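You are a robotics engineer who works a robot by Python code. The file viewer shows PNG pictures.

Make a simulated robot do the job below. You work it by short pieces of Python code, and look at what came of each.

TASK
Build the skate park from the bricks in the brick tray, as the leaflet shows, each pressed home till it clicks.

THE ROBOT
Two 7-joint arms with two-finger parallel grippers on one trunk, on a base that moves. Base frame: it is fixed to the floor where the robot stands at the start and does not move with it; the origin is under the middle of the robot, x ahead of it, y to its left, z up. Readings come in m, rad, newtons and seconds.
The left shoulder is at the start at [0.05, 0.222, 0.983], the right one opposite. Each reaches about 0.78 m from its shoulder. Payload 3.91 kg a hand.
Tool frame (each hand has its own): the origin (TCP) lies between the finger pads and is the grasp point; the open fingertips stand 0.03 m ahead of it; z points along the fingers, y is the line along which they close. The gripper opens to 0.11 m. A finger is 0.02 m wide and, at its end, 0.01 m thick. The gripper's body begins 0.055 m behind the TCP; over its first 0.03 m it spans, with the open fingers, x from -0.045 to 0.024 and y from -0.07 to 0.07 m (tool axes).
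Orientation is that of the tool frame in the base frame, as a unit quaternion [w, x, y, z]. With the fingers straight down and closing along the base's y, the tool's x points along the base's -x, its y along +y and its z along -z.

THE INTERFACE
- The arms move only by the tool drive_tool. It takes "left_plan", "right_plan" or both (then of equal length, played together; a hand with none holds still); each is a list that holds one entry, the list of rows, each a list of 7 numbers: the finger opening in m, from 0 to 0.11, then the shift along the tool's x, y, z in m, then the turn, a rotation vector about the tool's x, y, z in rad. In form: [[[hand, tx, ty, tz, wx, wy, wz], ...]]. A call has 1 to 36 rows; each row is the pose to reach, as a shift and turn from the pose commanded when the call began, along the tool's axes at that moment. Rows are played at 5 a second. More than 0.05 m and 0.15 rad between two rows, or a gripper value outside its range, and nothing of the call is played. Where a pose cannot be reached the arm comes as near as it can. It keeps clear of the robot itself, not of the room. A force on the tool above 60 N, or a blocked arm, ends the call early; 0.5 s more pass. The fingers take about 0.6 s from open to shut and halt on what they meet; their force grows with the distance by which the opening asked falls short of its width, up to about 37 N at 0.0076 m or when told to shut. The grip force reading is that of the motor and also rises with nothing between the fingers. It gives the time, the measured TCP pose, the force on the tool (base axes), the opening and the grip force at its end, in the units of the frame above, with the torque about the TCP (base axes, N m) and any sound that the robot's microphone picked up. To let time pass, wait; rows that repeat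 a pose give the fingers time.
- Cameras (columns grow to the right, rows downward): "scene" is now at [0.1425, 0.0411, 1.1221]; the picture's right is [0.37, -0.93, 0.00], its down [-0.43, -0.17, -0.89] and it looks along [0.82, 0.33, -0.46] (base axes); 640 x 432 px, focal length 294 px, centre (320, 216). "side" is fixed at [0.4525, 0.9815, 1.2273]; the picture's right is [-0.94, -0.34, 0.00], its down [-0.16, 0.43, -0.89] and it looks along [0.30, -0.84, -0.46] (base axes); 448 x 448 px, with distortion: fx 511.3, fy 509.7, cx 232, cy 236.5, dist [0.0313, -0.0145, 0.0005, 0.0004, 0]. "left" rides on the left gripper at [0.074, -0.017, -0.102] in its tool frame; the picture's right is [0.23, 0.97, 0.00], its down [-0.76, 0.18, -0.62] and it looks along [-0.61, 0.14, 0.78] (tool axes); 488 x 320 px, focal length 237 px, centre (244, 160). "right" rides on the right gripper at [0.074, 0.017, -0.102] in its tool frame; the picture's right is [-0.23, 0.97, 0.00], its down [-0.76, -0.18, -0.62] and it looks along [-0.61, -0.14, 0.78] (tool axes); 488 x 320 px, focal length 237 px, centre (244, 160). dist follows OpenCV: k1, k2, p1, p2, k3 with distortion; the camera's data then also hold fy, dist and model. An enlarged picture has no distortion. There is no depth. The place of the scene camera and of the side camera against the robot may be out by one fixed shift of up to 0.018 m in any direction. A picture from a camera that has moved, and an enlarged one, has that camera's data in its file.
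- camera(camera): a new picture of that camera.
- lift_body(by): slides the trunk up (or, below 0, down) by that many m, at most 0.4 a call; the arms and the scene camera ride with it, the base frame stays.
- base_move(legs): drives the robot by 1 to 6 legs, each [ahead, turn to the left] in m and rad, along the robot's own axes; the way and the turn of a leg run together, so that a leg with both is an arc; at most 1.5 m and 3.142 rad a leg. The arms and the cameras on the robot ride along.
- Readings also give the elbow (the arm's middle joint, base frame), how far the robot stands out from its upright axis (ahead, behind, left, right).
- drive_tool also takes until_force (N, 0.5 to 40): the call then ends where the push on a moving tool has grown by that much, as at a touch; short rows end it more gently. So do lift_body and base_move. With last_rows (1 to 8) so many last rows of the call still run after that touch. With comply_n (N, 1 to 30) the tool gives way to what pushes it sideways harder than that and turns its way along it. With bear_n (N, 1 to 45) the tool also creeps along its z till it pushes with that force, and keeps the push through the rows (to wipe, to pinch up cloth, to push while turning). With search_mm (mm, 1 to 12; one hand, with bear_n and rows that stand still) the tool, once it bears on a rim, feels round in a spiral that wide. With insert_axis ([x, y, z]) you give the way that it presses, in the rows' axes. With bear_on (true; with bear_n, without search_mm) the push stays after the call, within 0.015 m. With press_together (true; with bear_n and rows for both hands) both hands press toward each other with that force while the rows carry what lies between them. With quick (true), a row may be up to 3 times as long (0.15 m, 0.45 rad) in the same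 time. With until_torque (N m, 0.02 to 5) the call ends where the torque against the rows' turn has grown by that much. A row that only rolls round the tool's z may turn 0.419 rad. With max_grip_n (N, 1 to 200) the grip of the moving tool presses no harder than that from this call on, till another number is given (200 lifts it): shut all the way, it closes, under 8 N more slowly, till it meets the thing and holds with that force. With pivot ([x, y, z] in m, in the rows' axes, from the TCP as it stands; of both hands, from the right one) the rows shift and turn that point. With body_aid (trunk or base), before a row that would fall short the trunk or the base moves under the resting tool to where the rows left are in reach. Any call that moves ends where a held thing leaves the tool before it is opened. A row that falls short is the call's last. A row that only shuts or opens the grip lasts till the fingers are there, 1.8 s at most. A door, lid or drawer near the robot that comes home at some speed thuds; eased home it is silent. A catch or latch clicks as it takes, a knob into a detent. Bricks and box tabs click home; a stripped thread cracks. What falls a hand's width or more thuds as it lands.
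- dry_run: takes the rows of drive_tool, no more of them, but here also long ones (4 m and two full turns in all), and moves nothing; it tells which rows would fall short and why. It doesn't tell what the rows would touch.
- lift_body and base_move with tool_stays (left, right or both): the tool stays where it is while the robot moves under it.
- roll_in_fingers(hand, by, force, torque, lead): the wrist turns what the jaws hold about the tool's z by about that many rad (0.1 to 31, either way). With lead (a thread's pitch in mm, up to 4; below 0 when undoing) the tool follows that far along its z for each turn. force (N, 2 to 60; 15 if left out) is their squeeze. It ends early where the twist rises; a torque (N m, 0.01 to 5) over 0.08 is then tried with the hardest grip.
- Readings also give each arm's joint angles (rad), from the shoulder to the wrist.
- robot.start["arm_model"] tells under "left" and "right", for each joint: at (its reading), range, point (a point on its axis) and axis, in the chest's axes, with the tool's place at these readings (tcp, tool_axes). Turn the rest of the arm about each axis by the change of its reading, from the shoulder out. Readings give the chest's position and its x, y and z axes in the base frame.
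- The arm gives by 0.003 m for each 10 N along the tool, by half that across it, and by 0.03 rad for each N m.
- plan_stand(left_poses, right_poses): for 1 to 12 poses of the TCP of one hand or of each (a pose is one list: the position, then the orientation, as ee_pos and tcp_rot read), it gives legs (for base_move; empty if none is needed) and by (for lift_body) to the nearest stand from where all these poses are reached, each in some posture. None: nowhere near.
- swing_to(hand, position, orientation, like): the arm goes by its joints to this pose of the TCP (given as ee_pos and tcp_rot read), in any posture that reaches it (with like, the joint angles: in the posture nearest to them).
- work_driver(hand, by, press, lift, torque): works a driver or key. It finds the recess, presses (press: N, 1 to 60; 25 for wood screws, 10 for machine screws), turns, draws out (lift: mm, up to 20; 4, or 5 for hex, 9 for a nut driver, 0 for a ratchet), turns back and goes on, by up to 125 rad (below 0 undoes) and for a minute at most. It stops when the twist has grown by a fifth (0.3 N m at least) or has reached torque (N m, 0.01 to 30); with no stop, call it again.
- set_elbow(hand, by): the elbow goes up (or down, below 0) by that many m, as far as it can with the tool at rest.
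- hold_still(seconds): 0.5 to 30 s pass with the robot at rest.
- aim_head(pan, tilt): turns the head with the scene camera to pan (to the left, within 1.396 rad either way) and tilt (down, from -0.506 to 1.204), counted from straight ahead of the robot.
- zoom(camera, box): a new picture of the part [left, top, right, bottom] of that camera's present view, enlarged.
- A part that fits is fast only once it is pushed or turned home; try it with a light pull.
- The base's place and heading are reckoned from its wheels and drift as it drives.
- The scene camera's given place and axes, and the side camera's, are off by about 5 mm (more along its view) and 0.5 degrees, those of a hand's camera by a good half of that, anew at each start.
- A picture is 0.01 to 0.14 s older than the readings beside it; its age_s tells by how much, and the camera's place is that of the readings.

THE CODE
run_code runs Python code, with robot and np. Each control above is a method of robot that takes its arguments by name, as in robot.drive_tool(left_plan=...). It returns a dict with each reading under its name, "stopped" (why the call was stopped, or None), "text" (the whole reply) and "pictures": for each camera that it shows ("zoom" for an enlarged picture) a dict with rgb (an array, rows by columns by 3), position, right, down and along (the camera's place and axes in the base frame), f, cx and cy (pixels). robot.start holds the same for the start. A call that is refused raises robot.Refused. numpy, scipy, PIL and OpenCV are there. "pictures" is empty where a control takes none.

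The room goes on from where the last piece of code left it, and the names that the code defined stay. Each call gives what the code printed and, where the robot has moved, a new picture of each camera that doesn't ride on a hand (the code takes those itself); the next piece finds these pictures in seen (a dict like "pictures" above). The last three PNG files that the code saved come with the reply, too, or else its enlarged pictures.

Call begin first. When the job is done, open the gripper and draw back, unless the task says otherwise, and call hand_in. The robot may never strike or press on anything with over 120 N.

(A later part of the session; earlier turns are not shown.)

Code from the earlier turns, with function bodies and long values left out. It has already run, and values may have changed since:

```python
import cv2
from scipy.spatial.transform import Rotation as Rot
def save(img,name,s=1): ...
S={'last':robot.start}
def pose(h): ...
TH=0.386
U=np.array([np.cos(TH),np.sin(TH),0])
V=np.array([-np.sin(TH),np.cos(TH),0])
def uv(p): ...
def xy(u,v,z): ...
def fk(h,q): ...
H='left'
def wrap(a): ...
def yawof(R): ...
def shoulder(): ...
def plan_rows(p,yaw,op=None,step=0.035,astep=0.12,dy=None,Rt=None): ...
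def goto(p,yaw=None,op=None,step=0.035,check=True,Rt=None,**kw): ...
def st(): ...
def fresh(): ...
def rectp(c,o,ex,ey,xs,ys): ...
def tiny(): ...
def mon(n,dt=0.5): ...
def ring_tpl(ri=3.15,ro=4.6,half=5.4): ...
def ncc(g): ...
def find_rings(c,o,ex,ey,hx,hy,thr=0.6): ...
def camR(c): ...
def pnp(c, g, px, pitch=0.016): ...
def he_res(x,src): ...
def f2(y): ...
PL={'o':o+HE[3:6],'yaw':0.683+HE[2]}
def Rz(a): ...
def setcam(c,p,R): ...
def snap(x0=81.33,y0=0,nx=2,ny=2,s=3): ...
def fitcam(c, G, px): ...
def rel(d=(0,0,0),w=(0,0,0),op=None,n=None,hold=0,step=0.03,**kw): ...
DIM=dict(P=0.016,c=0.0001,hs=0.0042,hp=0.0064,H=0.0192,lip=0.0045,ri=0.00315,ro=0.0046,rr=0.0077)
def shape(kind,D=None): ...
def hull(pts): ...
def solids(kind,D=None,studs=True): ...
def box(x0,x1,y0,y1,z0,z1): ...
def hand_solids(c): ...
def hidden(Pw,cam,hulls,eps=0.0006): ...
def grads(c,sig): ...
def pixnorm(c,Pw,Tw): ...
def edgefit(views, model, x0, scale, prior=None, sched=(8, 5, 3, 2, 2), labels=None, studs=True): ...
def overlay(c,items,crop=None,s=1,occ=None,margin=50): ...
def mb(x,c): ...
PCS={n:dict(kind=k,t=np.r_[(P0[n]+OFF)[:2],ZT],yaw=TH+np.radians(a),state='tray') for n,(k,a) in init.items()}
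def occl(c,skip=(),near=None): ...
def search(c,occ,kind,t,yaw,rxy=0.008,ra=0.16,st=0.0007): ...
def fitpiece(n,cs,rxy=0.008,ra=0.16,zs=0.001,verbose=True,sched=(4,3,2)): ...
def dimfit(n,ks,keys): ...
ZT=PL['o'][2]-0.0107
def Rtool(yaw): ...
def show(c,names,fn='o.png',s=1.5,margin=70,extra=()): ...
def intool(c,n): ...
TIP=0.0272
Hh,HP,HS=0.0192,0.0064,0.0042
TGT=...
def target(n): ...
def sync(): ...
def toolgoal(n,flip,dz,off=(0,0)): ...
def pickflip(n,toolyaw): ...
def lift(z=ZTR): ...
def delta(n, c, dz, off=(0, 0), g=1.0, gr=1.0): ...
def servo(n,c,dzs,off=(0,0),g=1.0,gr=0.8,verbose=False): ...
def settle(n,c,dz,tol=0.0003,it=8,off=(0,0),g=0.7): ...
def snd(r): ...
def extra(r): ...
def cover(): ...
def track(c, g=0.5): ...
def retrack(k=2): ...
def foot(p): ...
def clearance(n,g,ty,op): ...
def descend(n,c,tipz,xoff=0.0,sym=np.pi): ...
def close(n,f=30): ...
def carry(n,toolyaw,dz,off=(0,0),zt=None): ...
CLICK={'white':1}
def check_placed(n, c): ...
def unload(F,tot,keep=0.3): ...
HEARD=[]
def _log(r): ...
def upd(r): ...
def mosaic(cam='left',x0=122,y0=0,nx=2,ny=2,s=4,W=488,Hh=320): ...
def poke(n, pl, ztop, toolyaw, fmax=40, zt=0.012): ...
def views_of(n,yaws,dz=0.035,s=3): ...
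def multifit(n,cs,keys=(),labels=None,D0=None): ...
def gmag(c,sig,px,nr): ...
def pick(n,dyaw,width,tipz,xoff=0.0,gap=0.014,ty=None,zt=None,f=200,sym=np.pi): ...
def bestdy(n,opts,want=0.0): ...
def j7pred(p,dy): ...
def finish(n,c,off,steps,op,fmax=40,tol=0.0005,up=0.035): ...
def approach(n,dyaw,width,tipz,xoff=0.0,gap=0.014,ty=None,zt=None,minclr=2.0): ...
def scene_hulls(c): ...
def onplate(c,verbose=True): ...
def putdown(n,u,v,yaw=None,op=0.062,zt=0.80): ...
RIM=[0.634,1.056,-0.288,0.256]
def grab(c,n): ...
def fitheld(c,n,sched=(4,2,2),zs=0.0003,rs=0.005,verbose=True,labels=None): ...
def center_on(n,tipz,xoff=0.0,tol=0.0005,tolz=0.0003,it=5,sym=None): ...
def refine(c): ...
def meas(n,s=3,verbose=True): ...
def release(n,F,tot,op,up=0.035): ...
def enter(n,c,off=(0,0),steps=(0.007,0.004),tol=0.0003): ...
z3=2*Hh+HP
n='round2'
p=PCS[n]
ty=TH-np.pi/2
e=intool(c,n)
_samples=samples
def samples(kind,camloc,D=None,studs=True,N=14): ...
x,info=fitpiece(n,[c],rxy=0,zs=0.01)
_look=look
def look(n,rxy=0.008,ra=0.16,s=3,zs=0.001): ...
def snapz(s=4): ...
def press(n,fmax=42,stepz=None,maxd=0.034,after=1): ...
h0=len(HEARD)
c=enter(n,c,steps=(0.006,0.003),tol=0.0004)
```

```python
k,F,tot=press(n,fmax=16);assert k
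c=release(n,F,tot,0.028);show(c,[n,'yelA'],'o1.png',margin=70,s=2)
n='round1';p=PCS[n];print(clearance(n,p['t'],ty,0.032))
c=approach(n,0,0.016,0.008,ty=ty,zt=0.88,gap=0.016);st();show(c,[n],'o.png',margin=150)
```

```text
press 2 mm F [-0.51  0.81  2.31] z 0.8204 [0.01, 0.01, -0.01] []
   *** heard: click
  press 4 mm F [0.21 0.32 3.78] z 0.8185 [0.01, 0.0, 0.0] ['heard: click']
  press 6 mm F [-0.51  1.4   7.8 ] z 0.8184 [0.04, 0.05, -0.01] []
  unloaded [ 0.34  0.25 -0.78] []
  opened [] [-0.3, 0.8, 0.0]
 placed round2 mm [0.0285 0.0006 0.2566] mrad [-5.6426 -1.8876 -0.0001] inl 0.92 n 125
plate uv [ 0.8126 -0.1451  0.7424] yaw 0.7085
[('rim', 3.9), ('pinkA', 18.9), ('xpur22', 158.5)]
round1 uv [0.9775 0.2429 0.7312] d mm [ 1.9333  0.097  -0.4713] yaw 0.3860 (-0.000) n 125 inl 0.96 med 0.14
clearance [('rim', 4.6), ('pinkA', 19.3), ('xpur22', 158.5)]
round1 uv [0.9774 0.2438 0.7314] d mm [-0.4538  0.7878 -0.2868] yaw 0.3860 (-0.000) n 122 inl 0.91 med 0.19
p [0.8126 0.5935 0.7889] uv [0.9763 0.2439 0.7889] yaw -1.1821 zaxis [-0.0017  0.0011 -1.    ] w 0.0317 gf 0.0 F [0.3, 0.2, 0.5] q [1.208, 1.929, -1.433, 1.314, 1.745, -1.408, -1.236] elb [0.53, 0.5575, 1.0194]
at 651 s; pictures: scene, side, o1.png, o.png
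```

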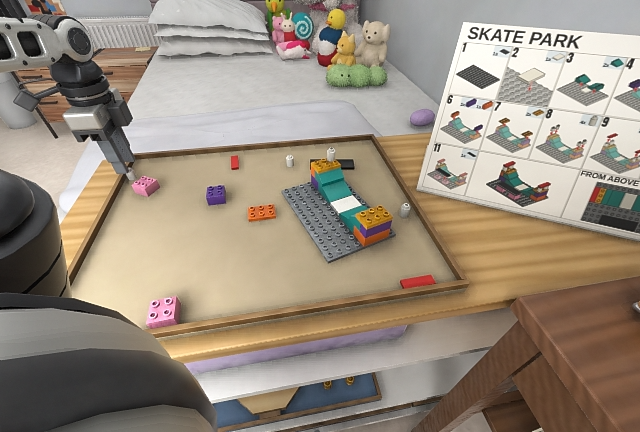

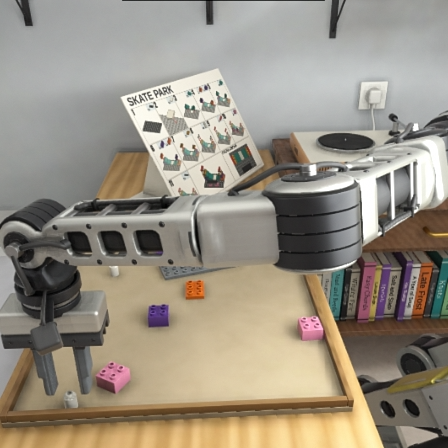

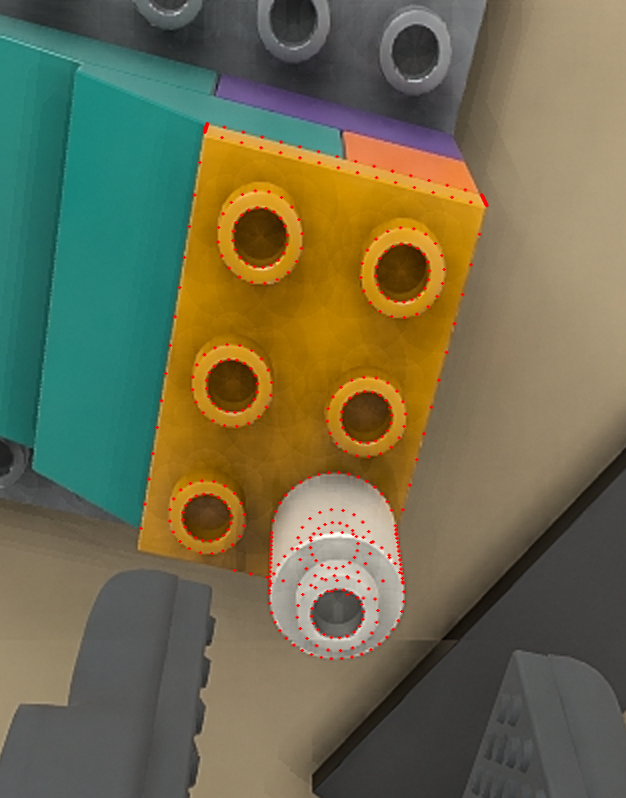

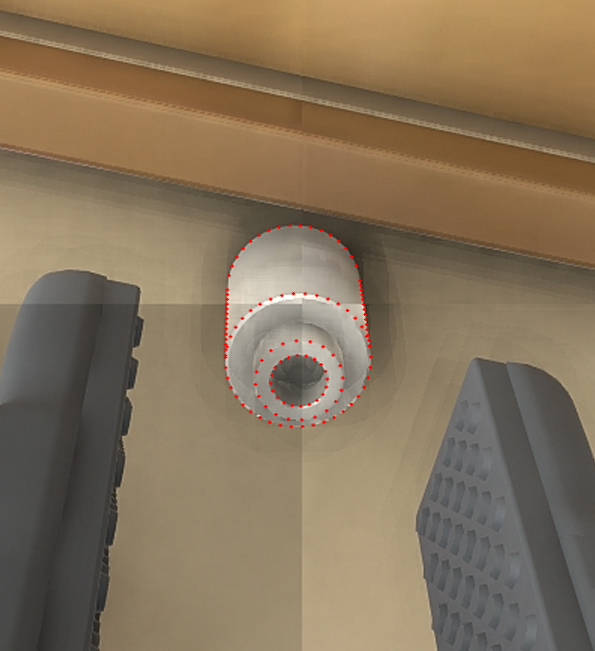

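```python
def descend(n,c,tipz,xoff=0.0,sym=np.pi):
    p=PCS[n];g=p['t']+Rz(p['yaw'])@[xoff,0,0];e=c['R'].T@(g-c['tcp'])-[0,0,TIP+tipz]
    if np.abs(e[:2]).max()>0.0015: rel((e[0],e[1],0));e[:2]=0
    r=rel(e,step=0.005,until_force=4);assert not r['stopped']
    return center_on(n,tipz,xoff,tol=0.0007,tolz=0.0008 if p['kind']=='r11' else 0.0004)
def finish(n,c,off,steps,op,fmax=40,tol=0.0005,up=0.035):
    h0=len(HEARD);c=enter(n,c,off=off,steps=steps,tol=tol);pre=len(HEARD)-h0
    assert np.abs(c['e'][:2]).max()<0.0005 and c['e'][2]<0.004,'not entered'
    k,F,tot=press(n,fmax=fmax if not pre else 6);c=meas(n,verbose=False);S['F'],S['tot']=F,tot
    assert len(HEARD)>h0,'no click'
    return release(n,F,tot,op,up)
c=descend(n,c,0.0085);c=close(n,20)
c=carry(n,PL['yaw']-np.pi/2,HS+0.012,zt=0.88);show(c,[n,'yelA'],'o1.png',margin=70,s=2)
c=finish(n,c,(0,0),(0.006,0.003),0.028,fmax=16,tol=0.0004);show(c,[n,'round2'],'o.png',margin=90,s=2)
```

```text
round1 uv [0.9775 0.2438 0.7311] d mm [ 0.1779  0.0254 -0.6214] yaw 0.3860 (-0.000) n 125 inl 0.92 med 0.19
 err mm [ 1.5451 -0.5798 -0.2798] mrad [-0.2283 -1.9862  0.0002]
round1 uv [0.9776 0.2441 0.7309] d mm [-0.0383  0.2753 -0.7528] yaw 0.3860 (-0.000) n 122 inl 0.83 med 0.21
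 err mm [ 0.6383 -0.6669 -0.534 ] mrad [-0.0605 -1.8045  0.0001]
width 0.0147 18.5 [-0.1, -0.1, -0.2] []
round1 uv [0.9781 0.2436 0.7318] d mm [ 0.6389 -0.1883  0.0927] yaw 0.3860 (0.000) n 73 inl 0.77 med 0.24
 held round1 [ 0.6953  0.1209 35.4463] rot since grab [0.0688 0.4309 0.    ] inl 0.72 med 0.28 n 75
[] 0.0147
p [0.8808 0.2212 0.8323] uv [ 0.8993 -0.1267  0.8323] yaw -0.8665 zaxis [-0.0063  0.0007 -1.    ] w 0.0147 gf 18.8 F [-0.6, 0.1, -0.3] q [1.213, 1.162, -0.988, 1.564, 1.431, -1.824, 0.045] elb [0.6963, 0.4327, 0.9536]
plate: n 20 rms 0.21 dp mm [ 0.8843 -0.2575  0.4355] dr mrad [ 0.4385  3.4617 -0.7154]
 held round1 [ 0.7559  0.1433 35.3993] rot since grab [0.188  0.0355 0.    ] inl 0.77 med 0.30 n 71
 refine (array([ 0.1893, -0.121 , -0.1907,  0.497 ,  1.3566, -0.5773]), 0.9616519174041298, 1015)
 OFFSET (plate axes) mm [ 0.6181 -1.288  14.5603] mrad [4.196  5.1977 0.    ] F [-0.6, 0.1, -0.3]
 OFFSET (plate axes) mm [ 0.6213 -1.2904 14.5494] mrad [4.168  5.2421 0.    ] F [-0.6, 0.1, -0.3]
 OFFSET (plate axes) mm [ 0.3411  0.2007 11.3015] mrad [2.7361 4.8286 0.    ] F [-0.4, 0.0, 0.3]
 OFFSET (plate axes) mm [0.2442 0.3464 5.9486] mrad [2.9169 4.8628 0.    ] F [-0.3, 1.1, -0.4]
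 OFFSET (plate axes) mm [0.3109 0.4097 7.7532] mrad [2.5315 4.9492 0.    ] F [-0.7, -1.0, -0.6]
 OFFSET (plate axes) mm [-0.2028  0.729   5.3864] mrad [2.8443 4.5426 0.    ] F [0.0, -0.8, 0.1]
 OFFSET (plate axes) mm [-0.6322 -0.1919  4.3647] mrad [2.6057 4.3882 0.    ] F [0.3, 0.4, 0.4]
 OFFSET (plate axes) mm [-0.645  -0.1299  5.2225] mrad [2.2566 4.6397 0.    ] F [-0.3, -0.1, 0.0]
 OFFSET (plate axes) mm [-0.235   0.6689  5.3714] mrad [2.2252 4.6276 0.    ] F [-1.1, 0.1, 1.2]
 OFFSET (plate axes) mm [0.2019 0.0211 4.7638] mrad [2.4486 4.4522 0.    ] F [0.4, 0.3, 0.4]
STOP stopped in row 9 (left hand): the force on the tool changed by as much as was asked; the commanded pose now lies on the row's line, as far along as the tool got
[]
plate: n 22 rms 0.25 dp mm [-0.335  -0.8373 -0.1413] dr mrad [1.6007 2.6819 0.7051]
 held round1 [ 0.8103  0.1099 35.2263] rot since grab [ 0.0362 -0.743   0.    ] inl 0.85 med 0.21 n 72
 refine (array([ 0.1483, -0.1069, -0.1408,  0.1878,  0.6392, -0.4816]), 0.9551954242135366, 1046)
 OFFSET (plate axes) mm [0.0083 0.0866 2.2306] mrad [2.7999 4.7279 0.    ] F [-0.7, -0.1, -0.8]
  press 2 mm F [0.59 0.41 2.11] z 0.8208 [0.02, 0.0, 0.0] []
  press 4 mm F [-0.08  0.17  3.96] z 0.8198 [0.01, -0.02, -0.03] []
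   *** heard: click
  press 6 mm F [-0.72  0.56  5.74] z 0.8186 [0.03, -0.01, -0.04] ['heard: click']
  press 8 mm F [-0.32 -0.62  9.79] z 0.8186 [0.02, 0.03, 0.03] []
 OFFSET (plate axes) mm [-0.009   0.0805  0.1269] mrad [-1.7392  3.5505  0.    ] F [-0.6, -0.3, 9.5]
  unloaded [ 0.15 -0.29 -0.44] []
  opened [] [-0.3, -0.8, -0.8]
 placed round1 mm [-0.0025 -0.0566 -0.2004] mrad [ 4.1595  4.2971 -0.0003] inl 0.87 n 124
plate uv [ 0.8127 -0.1448  0.7424] yaw 0.7094
at 676 s; pictures: scene, side, o1.png, o.png
```

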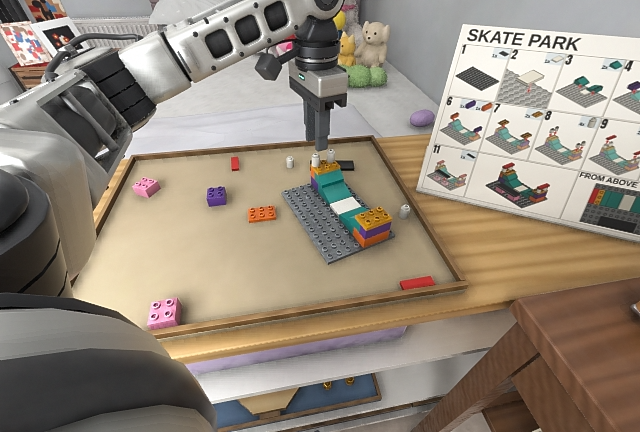

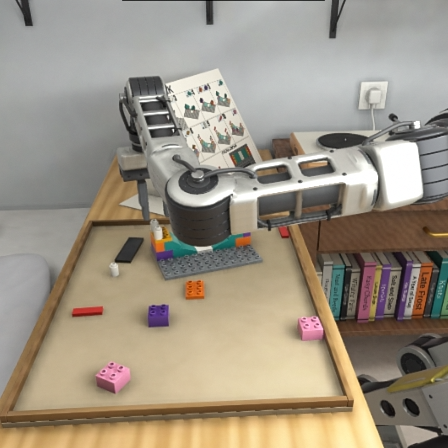

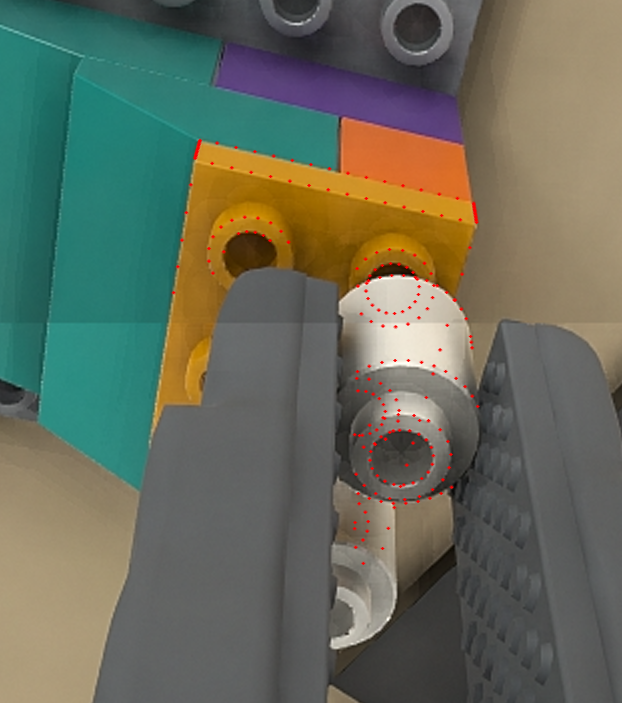

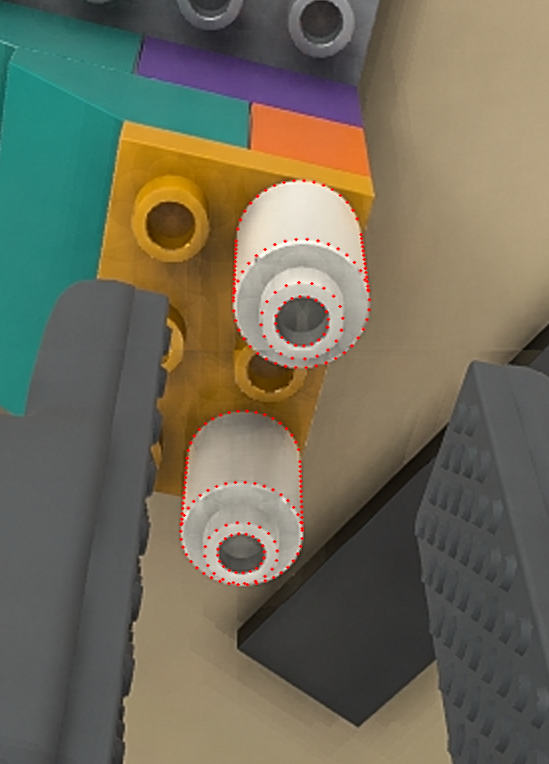

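```python
n='round3';p=PCS[n];print(clearance(n,p['t'],ty,0.032))
c=pick(n,0,0.016,0.0085,ty=ty,zt=0.88,gap=0.016,f=20)
c=carry(n,PL['yaw']-np.pi/2,HS+0.012,zt=0.88);show(c,[n,'yelB'],'o1.png',margin=70,s=2)
c=finish(n,c,(0,0),(0.006,0.003),0.028,fmax=16,tol=0.0004);show(c,[n,'yelB'],'o.png',margin=70,s=2)
```

```text
[('black', 32.1), ('rim', 50.6), ('redA', 98.9)]
round3 uv [ 0.9786 -0.0794  0.732 ] d mm [ 0.9579 -1.6541  0.2793] yaw 0.3860 (-0.000) n 122 inl 0.90 med 0.18
clearance [('black', 30.2), ('rim', 50.4), ('redA', 100.8)]
round3 uv [ 0.9792 -0.0799  0.7312] d mm [ 0.647  -0.189  -0.4576] yaw 0.3860 (-0.000) n 123 inl 0.89 med 0.18
round3 uv [ 0.979  -0.0799  0.7314] d mm [-0.1797 -0.0838 -0.2826] yaw 0.3860 (-0.000) n 124 inl 0.90 med 0.21
 err mm [-0.2666  0.0509 -0.4519] mrad [0.223  1.4416 0.0002]
width 0.0147 19.6 [0.2, -0.5, -0.2] []
round3 uv [ 0.979  -0.0798  0.7317] d mm [-0.0469  0.0416 -0.0427] yaw 0.3860 (0.000) n 71 inl 0.74 med 0.24
 held round3 [-0.2847  0.1675 35.43  ] rot since grab [-0.0961  2.791   0.    ] inl 0.92 med 0.26 n 73
[] 0.0147
p [0.7683 0.0849 0.8331] uv [ 0.7437 -0.2106  0.8331] yaw -0.8647 zaxis [ 0.0028 -0.0035 -1.    ] w 0.0147 gf 18.5 F [0.2, 0.4, -0.5] q [1.436, 0.946, -1.307, 1.888, 1.539, -1.738, 0.632] elb [0.727, 0.3671, 0.975]
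plate: n 24 rms 0.14 dp mm [ 2.004 -1.498 -0.9  ] dr mrad [2.4984 0.1495 0.8442]
 held round3 [-0.0979  0.1359 35.0029] rot since grab [ 0.1392  2.7269 -0.    ] inl 0.81 med 0.24 n 70
 refine (array([ 0.289 , -0.2059, -0.3813,  2.3124,  1.7439,  0.8402]), 0.9419306184012066, 1319)
 OFFSET (plate axes) mm [ 1.9825 -1.9238 15.3618] mrad [-0.9495 -1.4617  0.    ] F [0.2, 0.4, -0.5]
 OFFSET (plate axes) mm [ 1.9844 -1.9245 15.3527] mrad [-0.9344 -1.4531  0.    ] F [0.2, 0.4, -0.5]
 OFFSET (plate axes) mm [-0.362  -2.1183 10.8463] mrad [-1.8001 -1.586   0.    ] F [0.2, 0.9, -0.8]
 OFFSET (plate axes) mm [-0.7113 -0.1352  7.1971] mrad [-1.6808 -1.4138  0.    ] F [0.0, -0.4, -0.2]
 OFFSET (plate axes) mm [ 0.5597 -0.7422  4.1738] mrad [-1.5638 -1.6871  0.    ] F [0.6, -0.1, 0.3]
 OFFSET (plate axes) mm [1.059  0.3162 4.6745] mrad [-0.4909 -1.3489  0.    ] F [-0.2, 0.1, 1.3]
 OFFSET (plate axes) mm [1.1287 0.2449 5.0428] mrad [-0.7002 -1.5417  0.    ] F [-0.4, -0.7, -0.6]
 OFFSET (plate axes) mm [-0.1652 -0.2533  5.1257] mrad [-0.9021 -1.1755  0.    ] F [-0.4, 0.1, 0.3]
STOP stopped in row 10 (left hand): the force on the tool changed by as much as was asked; the commanded pose now lies on the row's line, as far along as the tool got
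[]
plate: n 24 rms 0.18 dp mm [ 1.3195 -1.1926 -0.5162] dr mrad [ 2.3261  2.0407 -5.0203]
 held round3 [-0.2155  0.1784 35.2137] rot since grab [ 0.1387  1.5501 -0.    ] inl 0.92 med 0.19 n 74
 refine (array([ 0.2607, -0.1834, -0.2338,  1.6623,  1.8859,  1.1207]), 0.9395129615082483, 1267)
 OFFSET (plate axes) mm [ 0.0665 -0.2305  2.1803] mrad [-1.9615 -1.4699  0.    ] F [-0.1, -0.5, 0.3]
  press 2 mm F [0.9  0.68 4.05] z 0.8214 [0.01, -0.04, 0.0] []
  press 4 mm F [ 1.16 -0.1   3.67] z 0.8189 [0.05, 0.01, -0.03] []
   *** heard: click
  press 6 mm F [ 0.68 -0.26  7.42] z 0.8183 [0.0, 0.02, 0.02] ['heard: click']
  press 8 mm F [-0.53  1.21 12.  ] z 0.8182 [0.09, 0.05, 0.01] []
 OFFSET (plate axes) mm [ 0.0774 -0.1809 -0.3028] mrad [-3.7746 -2.6168  0.    ] F [-1.1, 0.7, 12.5]
  unloaded [ 0.17 -0.29 -0.08] []
  opened [] [-0.9, 0.1, -0.2]
 placed round3 mm [ 0.0673 -0.06    0.0321] mrad [-2.2711 -2.6269  0.0013] inl 0.89 n 125
plate uv [ 0.812  -0.1437  0.7424] yaw 0.7099
at 702 s; pictures: scene, side, o1.png, o.png
```

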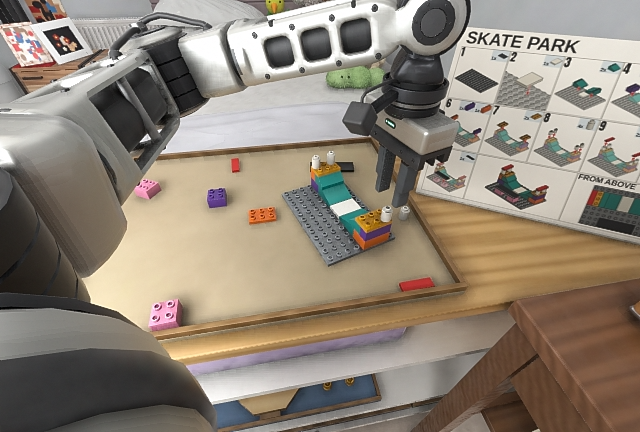

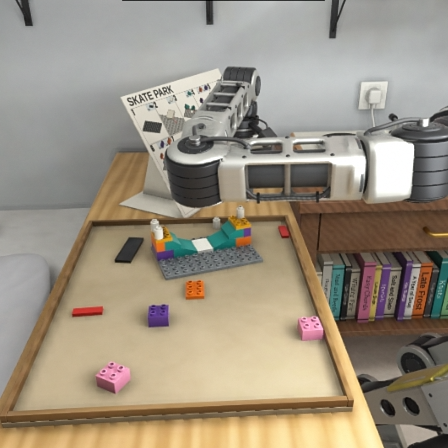

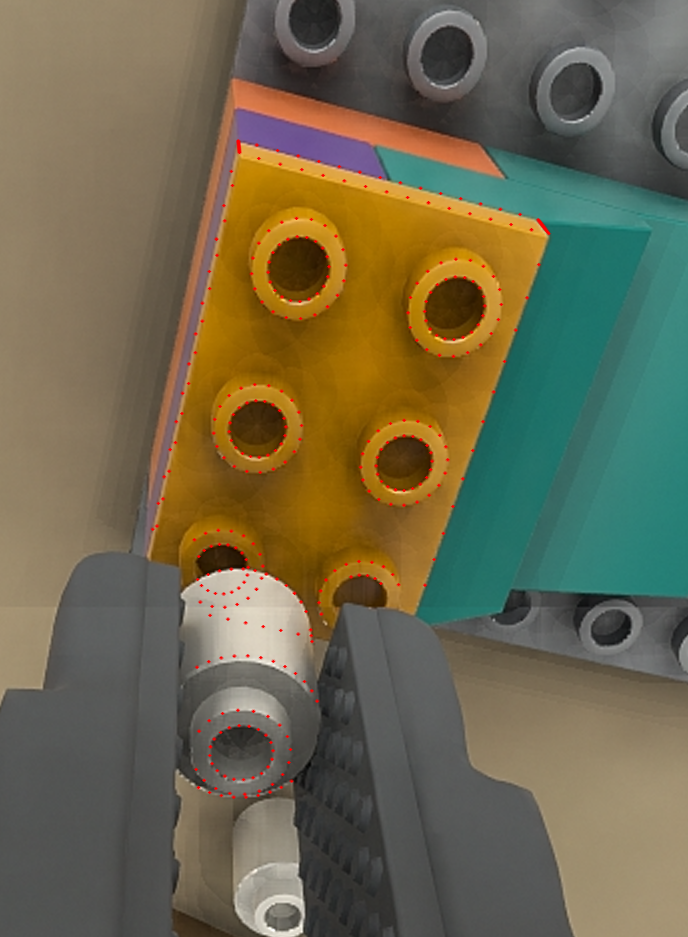

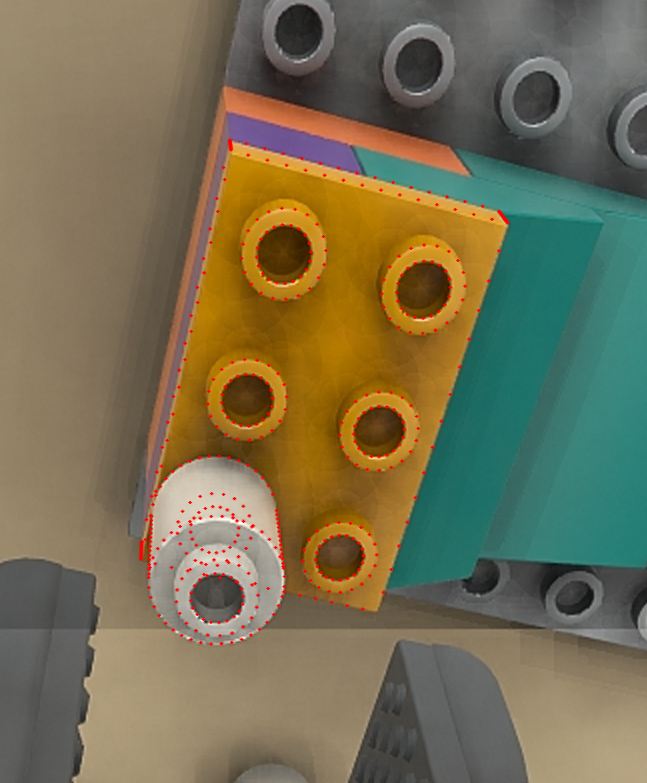

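```python
n='round4';p=PCS[n];print(clearance(n,p['t'],ty,0.032))
c=approach(n,0,0.016,0.008,ty=ty,zt=0.88,gap=0.016);st();show(c,[n],'o2.png',margin=150)
c=descend(n,c,0.0085);c=close(n,20)
c=carry(n,PL['yaw']-np.pi/2,HS+0.012,zt=0.88)
c=finish(n,c,(0,0),(0.006,0.003),0.028,fmax=16,tol=0.0004);show(c,[n,'round3'],'o.png',margin=90,s=2)
```

```text
[('rim', 11.1), ('redB', 104.7), ('black', 132.8)]
round4 uv [ 0.7897 -0.2677  0.7317] d mm [ 0.9626 -1.0169 -0.0435] yaw 0.3860 (-0.000) n 123 inl 0.97 med 0.20
clearance [('rim', 9.8), ('redB', 105.2), ('black', 132.7)]
round4 uv [ 0.7889 -0.2679  0.7321] d mm [-0.6967 -0.5495  0.4088] yaw 0.3860 (0.000) n 124 inl 0.90 med 0.19
p [0.8314 0.0479 0.7878] uv [ 0.7883 -0.2686  0.7878] yaw -1.1838 zaxis [ 0.0011  0.0017 -1.    ] w 0.0317 gf 0.0 F [-0.4, 0.5, 0.1] q [1.365, 0.775, -1.333, 1.529, 1.419, -1.656, 0.11] elb [0.7335, 0.3188, 0.9593]
round4 uv [ 0.7897 -0.2677  0.7313] d mm [ 0.6714  0.4978 -0.3556] yaw 0.3860 (0.000) n 124 inl 0.89 med 0.23
 err mm [-0.2927  0.7741 -0.4676] mrad [ 1.1596 -0.6257 -0.0004]
round4 uv [ 0.7897 -0.2677  0.7314] d mm [-0.0064  0.0051 -0.271 ] yaw 0.3860 (-0.000) n 124 inl 0.90 med 0.20
 err mm [-0.3343  0.8703 -0.4592] mrad [ 1.0976 -0.7046 -0.0004]
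round4 uv [ 0.7898 -0.2672  0.7316] d mm [-0.0895  0.5036 -0.1302] yaw 0.3860 (0.000) n 123 inl 0.90 med 0.21
 err mm [-0.2925 -0.2683 -0.5495] mrad [ 1.1212 -0.015  -0.    ]
width 0.0147 18.1 [0.4, 0.1, 0.8] []
round4 uv [ 0.7901 -0.2673  0.7317] d mm [0.3145 0.0666 0.0376] yaw 0.3860 (-0.000) n 74 inl 0.82 med 0.27
 held round4 [-0.1318  0.1009 35.0982] rot since grab [-0.6691 -0.6095 -0.    ] inl 0.88 med 0.26 n 70
[] 0.0147
p [0.7446 0.1073 0.8369] uv [ 0.7302 -0.1809  0.8369] yaw -0.8584 zaxis [-0.0063  0.0007 -1.    ] w 0.0147 gf 18.7 F [0.3, 0.1, -0.6] q [1.464, 1.033, -1.344, 2.012, 1.585, -1.717, 0.684] elb [0.7172, 0.3904, 0.9834]
plate: n 45 rms 0.13 dp mm [ 1.8748 -0.542  -0.4998] dr mrad [-0.044   0.2615  1.0359]
 held round4 [-0.0726  0.1439 35.104 ] rot since grab [-0.0061  0.6776  0.    ] inl 0.78 med 0.26 n 70
 refine (array([ 0.1081, -0.1438, -0.1926,  0.9019,  0.3398,  0.4095]), 0.9525267993874426, 1952)
 OFFSET (plate axes) mm [-0.724  -2.2262 17.8397] mrad [4.3197 5.7351 0.    ] F [0.3, 0.1, -0.6]
 OFFSET (plate axes) mm [-0.7249 -2.2229 17.8494] mrad [4.2491 5.6734 0.    ] F [0.3, 0.1, -0.6]
 OFFSET (plate axes) mm [-0.2583  0.5025  9.3841] mrad [5.2788 5.3817 0.    ] F [0.3, -0.1, 0.2]
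 OFFSET (plate axes) mm [-1.3576 -0.036   7.6764] mrad [5.557  5.7347 0.    ] F [-0.1, 0.3, -0.5]
 OFFSET (plate axes) mm [-0.0262  0.3726  7.5328] mrad [4.9172 5.5259 0.    ] F [-0.5, -0.7, 0.7]
 OFFSET (plate axes) mm [-0.1132  0.2274  4.1239] mrad [4.6373 5.7211 0.    ] F [-0.1, -0.2, 1.2]
 OFFSET (plate axes) mm [ 0.7224 -0.1485  4.9714] mrad [4.9657 5.6615 0.    ] F [0.1, -1.0, -0.1]
 OFFSET (plate axes) mm [ 0.8325 -0.181   5.1517] mrad [4.8317 5.3954 0.    ] F [-0.2, 0.3, 0.4]
 OFFSET (plate axes) mm [-0.1743 -0.5071  4.4156] mrad [5.1831 5.1565 0.    ] F [-0.4, 0.2, 1.0]
 OFFSET (plate axes) mm [ 0.0376 -0.5323  4.7401] mrad [4.7619 5.6104 0.    ] F [-0.6, 0.0, 0.2]
 OFFSET (plate axes) mm [0.5703 0.4136 5.7766] mrad [4.399  5.3368 0.    ] F [0.7, -0.1, -0.9]
 OFFSET (plate axes) mm [-0.3486  0.4437  4.2429] mrad [4.4241 5.0021 0.    ] F [0.4, 1.2, -0.2]
 OFFSET (plate axes) mm [-0.5013 -0.4855  5.5009] mrad [4.9431 5.3693 0.    ] F [0.1, 0.5, 0.1]
 OFFSET (plate axes) mm [-0.1428  0.2935  4.9951] mrad [4.527  5.5721 0.    ] F [-0.2, 0.1, 0.0]
STOP stopped in row 8 (left hand): the force on the tool changed by as much as was asked; the commanded pose now lies on the row's line, as far along as the tool got
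[]
plate: n 44 rms 0.14 dp mm [ 0.6478 -0.8131 -0.217 ] dr mrad [0.2421 0.5737 2.1094]
 held round4 [-0.0426  0.1349 35.0355] rot since grab [-0.2528  1.0005  0.    ] inl 0.82 med 0.24 n 69
 refine (array([ 0.0942, -0.1202, -0.1858,  0.6336, -0.0668,  0.3892]), 0.9472295514511874, 1890)
 OFFSET (plate axes) mm [ 0.0667 -0.1059  2.6239] mrad [5.0474 5.4334 0.    ] F [-0.1, 0.2, 0.6]
  press 2 mm F [0.38 0.26 2.71] z 0.8205 [-0.01, -0.03, 0.01] []
  press 4 mm F [ 0.27 -0.78  2.91] z 0.8181 [0.04, 0.06, 0.0] []
   *** heard: click
  press 6 mm F [0.16 0.41 5.87] z 0.8183 [0.03, 0.0, 0.0] ['heard: click']
  press 8 mm F [-0.39  1.09 10.27] z 0.8183 [0.0, 0.05, -0.01] []
 OFFSET (plate axes) mm [ 0.0726 -0.0811 -0.0397] mrad [-1.7299  1.2386  0.    ] F [-0.9, 2.2, 11.1]
  unloaded [ 0.51  0.28 -0.09] []
  opened [] [-0.1, 0.8, -0.1]
 placed round4 mm [ 0.1084 -0.1038 -0.0979] mrad [ 2.5206 -2.2259 -0.0006] inl 0.86 n 125
plate uv [ 0.8117 -0.1432  0.7424] yaw 0.7092
at 732 s; pictures: scene, side, o2.png, o.png
```

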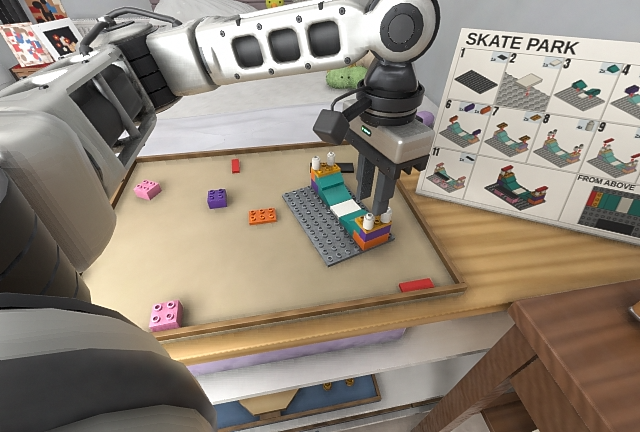

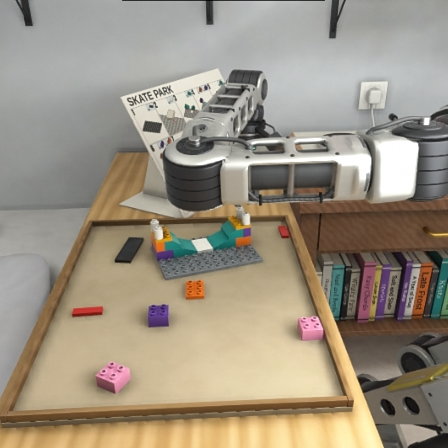

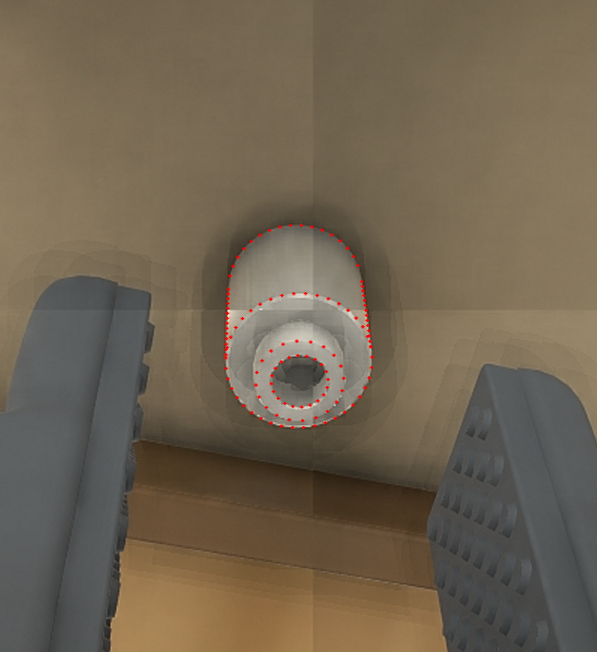

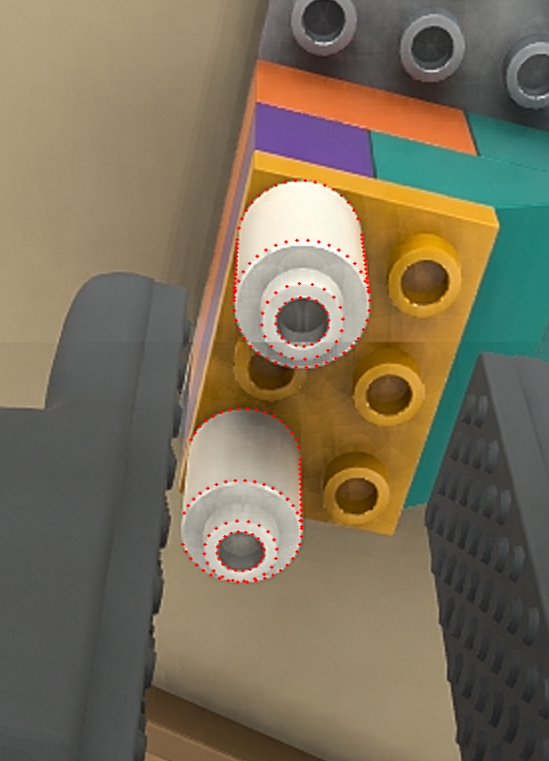

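```python
n='redA';p=PCS[n];RIM[1]=1.053;print(clearance(n,p['t'],p['yaw'],0.060))
c=pick(n,np.pi,0.048,0.0018,zt=0.88,gap=0.012);st()
c=carry(n,PL['yaw'],HS+0.012,zt=0.88);show(c,[n,'round1','round2'],'o.png',margin=70,s=2)
```

```text
[('rim', 8.7), ('xpur22', 59.4), ('xorpl', 119.5)]
redA uv [1.0011 0.041  0.7325] d mm [-0.5336  0.1834  0.7744] yaw 2.0454 (0.000) n 98 inl 0.99 med 0.18
clearance [('rim', 9.1), ('xpur22', 58.9), ('xorpl', 119.1)]
redA uv [1.001  0.0401 0.731 ] d mm [ 0.233  -0.9161 -0.7395] yaw 2.0426 (-0.003) n 98 inl 0.95 med 0.31
redA uv [1.0014 0.0404 0.7313] d mm [ 0.2857  0.3917 -0.4457] yaw 2.0417 (-0.001) n 98 inl 0.76 med 0.39
 err mm [-1.0346 -1.7056 -1.2131] mrad [ 3.7779 -2.8733  6.7463]
redA uv [1.001  0.0396 0.7307] d mm [-0.0605 -0.8478 -0.9492] yaw 2.0446 (0.003) n 98 inl 0.79 med 0.36
 err mm [ 0.0788 -0.1215  0.2438] mrad [10.6252 -1.8992 -2.4947]
redA uv [1.001  0.0396 0.7306] d mm [-0.0095  0.0136 -1.1264] yaw 2.0444 (-0.000) n 98 inl 0.82 med 0.32
 err mm [-0.2331 -0.3311  0.1521] mrad [-0.6076 -4.1544 -0.1557]
width 0.0473 36.4 [0.1, -0.6, 0.2] []
redA uv [0.9994 0.039  0.7298] d mm [-1.2582 -1.1524 -1.9407] yaw 2.0470 (0.003) n 61 inl 0.80 med 0.24
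 held redA [-0.716  -1.9496 30.2255] rot since grab [ 0.1703  2.1305 -0.8282] inl 0.73 med 0.20 n 58
[] 0.0473
p [0.9125 0.4137 0.7716] uv [1.0011 0.0397 0.7716] yaw -1.0966 zaxis [-0.0007  0.0028 -1.    ] w 0.0473 gf 37.0 F [-0.6, -0.7, 0.3] q [1.18, 1.485, -1.257, 1.299, 1.557, -1.492, -0.721] elb [0.6384, 0.5002, 0.9863]
p [0.8865 0.2139 0.8492] uv [ 0.9018 -0.1356  0.8492] yaw 0.7068 zaxis [ 0.0028 -0.0075 -1.    ] w 0.0473 gf 37.4 F [-0.9, 0.0, 0.5] q [1.29, 1.145, -1.068, 1.534, 1.447, -1.803, 1.618] elb [0.6973, 0.4233, 0.9748]
plate: n 17 rms 0.07 dp mm [-1.2758  0.5142 -0.8115] dr mrad [ 3.4811 -0.6767  0.1044]
 held redA [-0.692  -1.4045 30.106 ] rot since grab [ 0.1588  0.4061 -0.6484] inl 0.73 med 0.18 n 58
 refine (array([-0.0742, -0.0576, -0.1251,  0.1097, -1.3815, -0.4076]), 0.9515331355093967, 1007)
 OFFSET (plate axes) mm [ 1.0845  1.6496 16.0425] mrad [-4.3159 -2.0472 -2.8241] F [-0.9, 0.0, 0.5]
 OFFSET (plate axes) mm [ 1.0905  1.636  16.0265] mrad [-4.2619 -1.3722 -2.8945] F [-0.9, 0.0, 0.5]
at 747 s; pictures: scene, side, o.png
```

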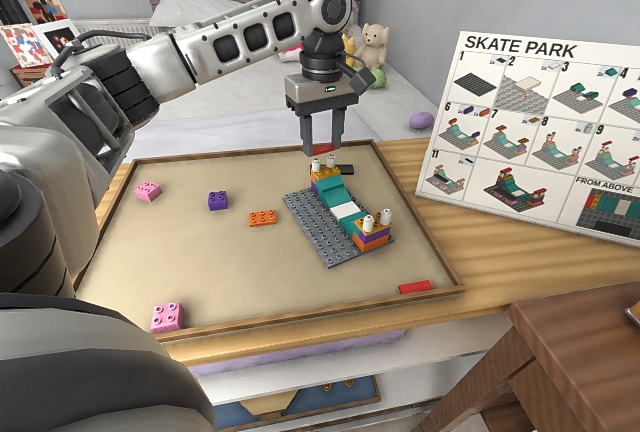

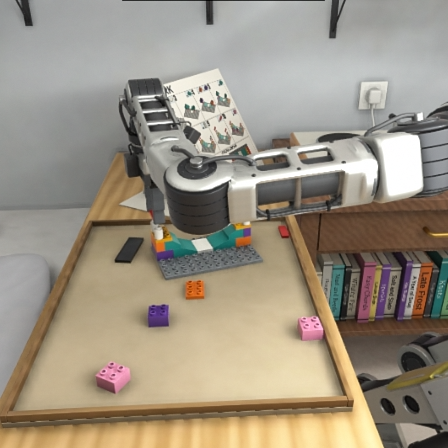

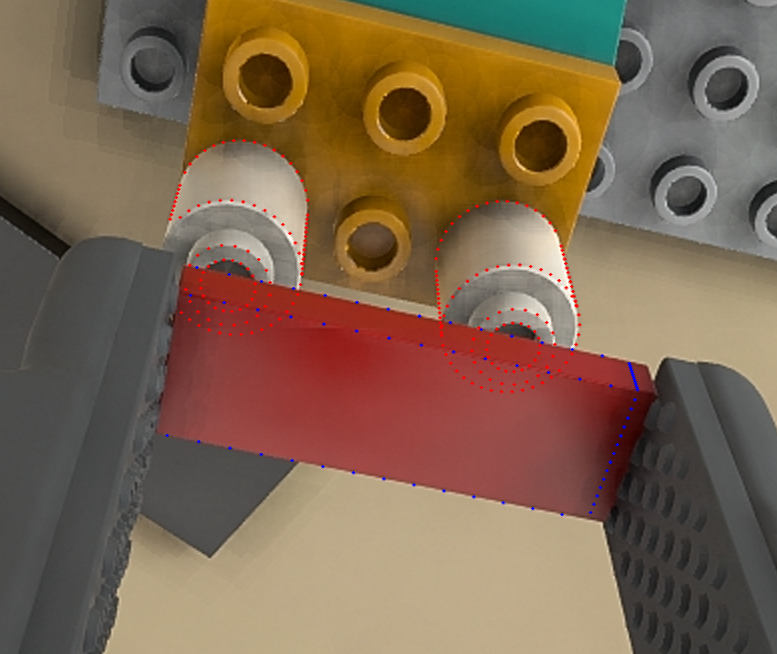

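```python
def fitheld(c,n,sched=(4,2,2),zs=0.0003,rs=0.005,verbose=True,labels=None):
    p=PCS[n];R0=p['Rh0'];t0=p['th0'];occ=occl(c,(n,),c['tcp'])
    ws=np.array([1/0.0015,1/rs,1/(0.002 if p['kind']!='r11' else 1e-4)])
    x,info=edgefit([(c,occ)],lambda x,c:(p['kind'],c['tcp']+c['R']@x[:3],c['R']@Rot.from_rotvec(x[3:]).as_matrix()@R0,DIM),np.r_[p['th'],Rot.from_matrix(p['Rh']@R0.T).as_rotvec()],np.array([.001]*3+[.02]*3),
        prior=lambda x:np.repeat(np.r_[(x[1]-0.0001)/0.0001,(x[2]-t0[2])/zs,x[3:]*ws]*0.25,8),sched=sched,labels=labels)
    p['th']=x[:3];p['Rh']=Rot.from_rotvec(x[3:]).as_matrix()@R0
    p['t']=c['tcp']+c['R']@p['th'];p['R']=c['R']@p['Rh'];p['yaw']=np.arctan2(p['R'][1,0],p['R'][0,0])
    if verbose: print(' held',n,p['th']*1000,'rot since grab',x[3:]*1000,'inl %.2f med %.2f n %d'%(info['inl'],info['med'],info['n']))
    return info
def close(n,f=30,c=None):
    p=PCS[n];c=c or snapz(4);x,info=fitpiece(n,[c],rxy=0.002,ra=0.02,zs=0.0008 if p['kind']=='r11' else 0.003)
    p['t']=x[:3];p['yaw']=x[3];grab(c,n);p['th'][1]=p['th0'][1]=0.0001
    r=rel(op=0.0,hold=3,max_grip_n=f);print('width',r['left_grip_width'],r['left_grasp_force'],r['left_ft_force'],extra(r))
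    r=rel((0,0,-0.012),n=3);c=snapz(4);fitheld(c,n,sched=(6,3,2));print(extra(r),r['left_grip_width']);return c
p['th0']=np.array([-0.00023,0.0001,0.02915]);p['th']=p['th0'].copy()
c=meas(n);show(c,[n,'round1','round2'],'o.png',margin=70,s=2)
```

```text
plate: n 17 rms 0.07 dp mm [-0.9434  0.3482 -0.8017] dr mrad [ 3.3881 -0.7875 -0.0906]
 held redA [-0.4373  0.1    29.6419] rot since grab [ 0.2271  2.5811 -0.7668] inl 0.95 med 0.28 n 41
 refine (array([-0.0794, -0.0515, -0.1129, -0.0483, -1.4655, -0.4363]), 0.9515331355093967, 1007)
 OFFSET (plate axes) mm [ 0.8318  3.1557 16.4979] mrad [-4.3479  0.0659 -2.7238] F [-0.9, 0.0, 0.5]
at 747 s; pictures: o.png
```

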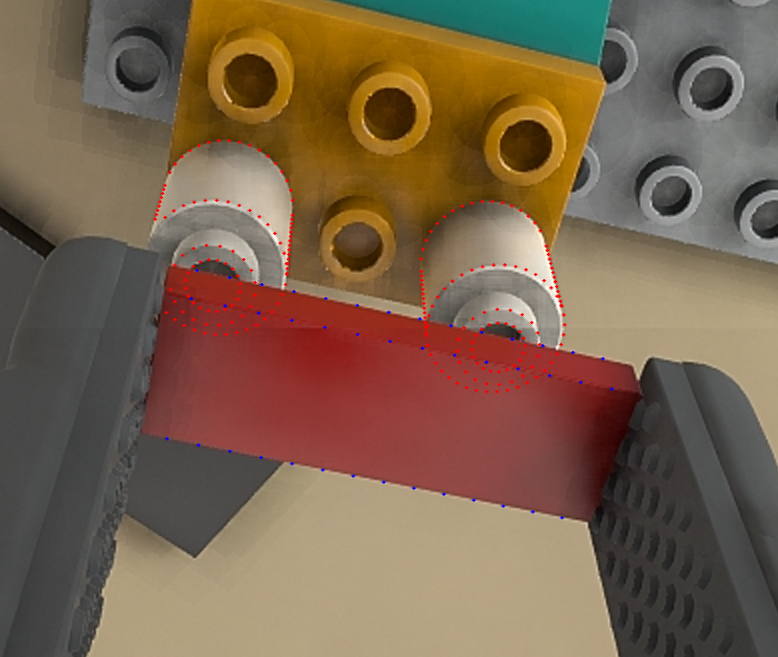

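```python
_fitheld=fitheld
def fitheld(c,n,sched=(4,2,2),zs=0.0003,rs=0.005,verbose=True,labels=None):
    if PCS[n]['kind']=='t13': zs=0.00003;rs=0.002
    return _fitheld(c,n,sched,zs,rs,verbose,labels)
c=meas(n)
c=finish(n,c,(0,0),(0.006,0.003),0.058,fmax=20,tol=0.0004);show(c,[n],'o.png',margin=90,s=2)
```

```text
plate: n 17 rms 0.07 dp mm [-0.9481  0.3507 -0.7996] dr mrad [ 3.353  -0.8265 -0.1167]
 held redA [-0.2122  0.1    29.1533] rot since grab [ 0.1075  0.4978 -0.4107] inl 0.76 med 0.41 n 41
 refine (array([-0.0877, -0.05  , -0.1134, -0.0513, -1.569 , -0.4676]), 0.950544015825915, 1007)
 OFFSET (plate axes) mm [ 0.6119  3.1547 16.9895] mrad [-4.2155 -1.9485 -3.07  ] F [-0.9, 0.0, 0.5]
 OFFSET (plate axes) mm [ 0.2811  0.3163 10.2884] mrad [-3.2311 -1.0739 -2.3072] F [0.6, -0.7, 0.1]
 OFFSET (plate axes) mm [ 1.2492 -0.4153  6.5585] mrad [-4.0106 -0.4513 -2.2468] F [-0.3, 0.5, 0.5]
 OFFSET (plate axes) mm [ 0.1525 -0.1064  7.2549] mrad [-3.6767 -1.0847 -3.3875] F [-0.2, -1.2, -0.1]
 OFFSET (plate axes) mm [ 0.1997 -0.0697  6.5851] mrad [-4.2646 -0.8588 -2.7896] F [0.2, 0.2, 1.0]
 OFFSET (plate axes) mm [ 0.185  -0.0606  4.5387] mrad [-3.8633 -1.1856 -2.4232] F [0.5, 0.5, -0.2]
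STOP stopped in row 7 (left hand): the force on the tool changed by as much as was asked; the commanded pose now lies on the row's line, as far along as the tool got
[]
plate: n 18 rms 0.10 dp mm [ 0.6958  1.6229 -1.1098] dr mrad [ 4.106   0.395  -1.3298]
 held redA [-0.2137  0.1    29.1531] rot since grab [ 0.2277  0.2407 -0.8528] inl 0.79 med 0.30 n 42
 refine (array([ 0.0329, -0.0846, -0.281 ,  1.6951, -0.0162,  0.2022]), 0.9431818181818182, 967)
 OFFSET (plate axes) mm [ 0.4216 -0.1514  2.6429] mrad [-4.4442 -1.3849 -2.8476] F [0.4, 1.1, 1.0]
  press 2 mm F [0.23 0.35 4.24] z 0.8346 [0.04, 0.01, -0.02] []
  press 4 mm F [0.51 0.53 3.99] z 0.8315 [0.03, -0.03, -0.03] []
   *** heard: click
  press 6 mm F [-0.07  0.25  6.16] z 0.8317 [0.03, 0.02, -0.01] ['heard: click']
  press 8 mm F [ 1.09 -1.16 10.91] z 0.8316 [0.09, 0.11, 0.0] []
 OFFSET (plate axes) mm [ 0.3801 -0.0975 -0.3212] mrad [-6.1036 -1.3481 -2.8162] F [2.2, -1.2, 10.9]
  unloaded [0.49 0.11 0.12] []
  opened [] [0.7, 0.5, 0.6]
 placed redA mm [ 0.373  -0.0439 -0.5342] mrad [8.3724 5.5259 1.4005] inl 0.98 n 98
plate uv [ 0.8111 -0.1443  0.7424] yaw 0.7093
at 760 s; pictures: scene, side, o.png
```

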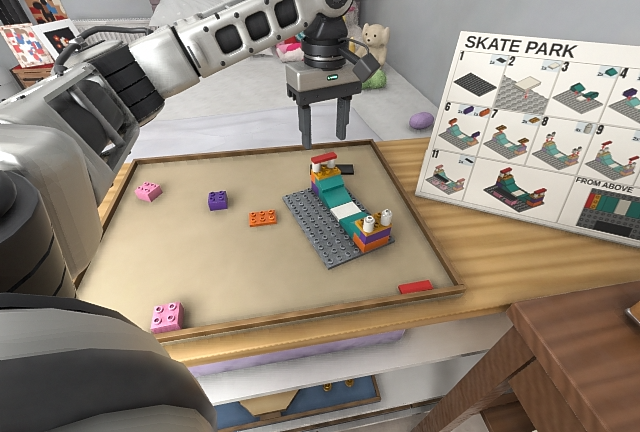

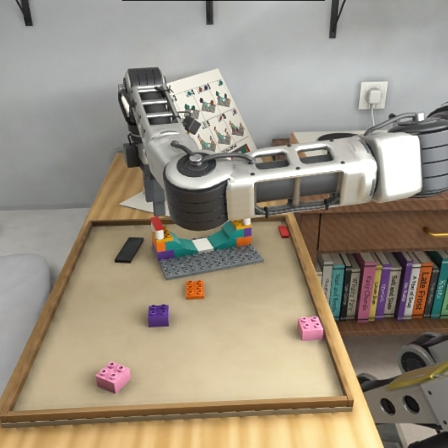

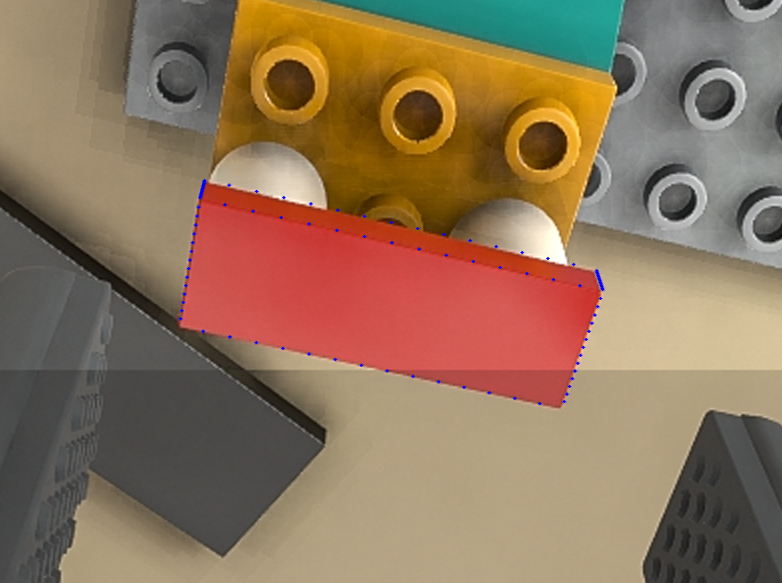

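```python
n='redB';p=PCS[n];lift(0.88)
goto(np.r_[p['t'][:2],0.88],p['yaw']+np.pi,op=0.073);goto(p['t']+[0,0,TIP+0.04]);st()
c,info=look(n);show(c,[n],'o.png',margin=120)
r_=rectp(c,xy(0.634,-0.232,ZT),-V,-U,np.arange(-0.06,0.06,0.0001),np.arange(-0.035,0.02,0.0001))[0]
cv2.line(r_,(0,350),(1200,350),(0,255,0),1);save(r_,'r.png');print(uv(c['position'])-[0,0,ZT])
```

```text
p [0.6891 0.0283 0.7972] uv [ 0.6491 -0.2332  0.7972] yaw -2.7166 zaxis [-0.0043  0.0011 -1.    ] w 0.073 gf 0.0 F [-0.1, -0.6, -0.2] q [1.337, 0.749, -1.346, 2.011, 1.445, -1.7, -0.918] elb [0.7336, 0.3115, 0.9515]
redB uv [ 0.6468 -0.2339  0.7316] d mm [-0.5084 -1.8907 -0.0722] yaw 0.4378 (0.017) n 98 inl 0.95 med 0.25
[ 0.7156 -0.2103  0.1676]
at 768 s; pictures: scene, side, o.png, r.png
```

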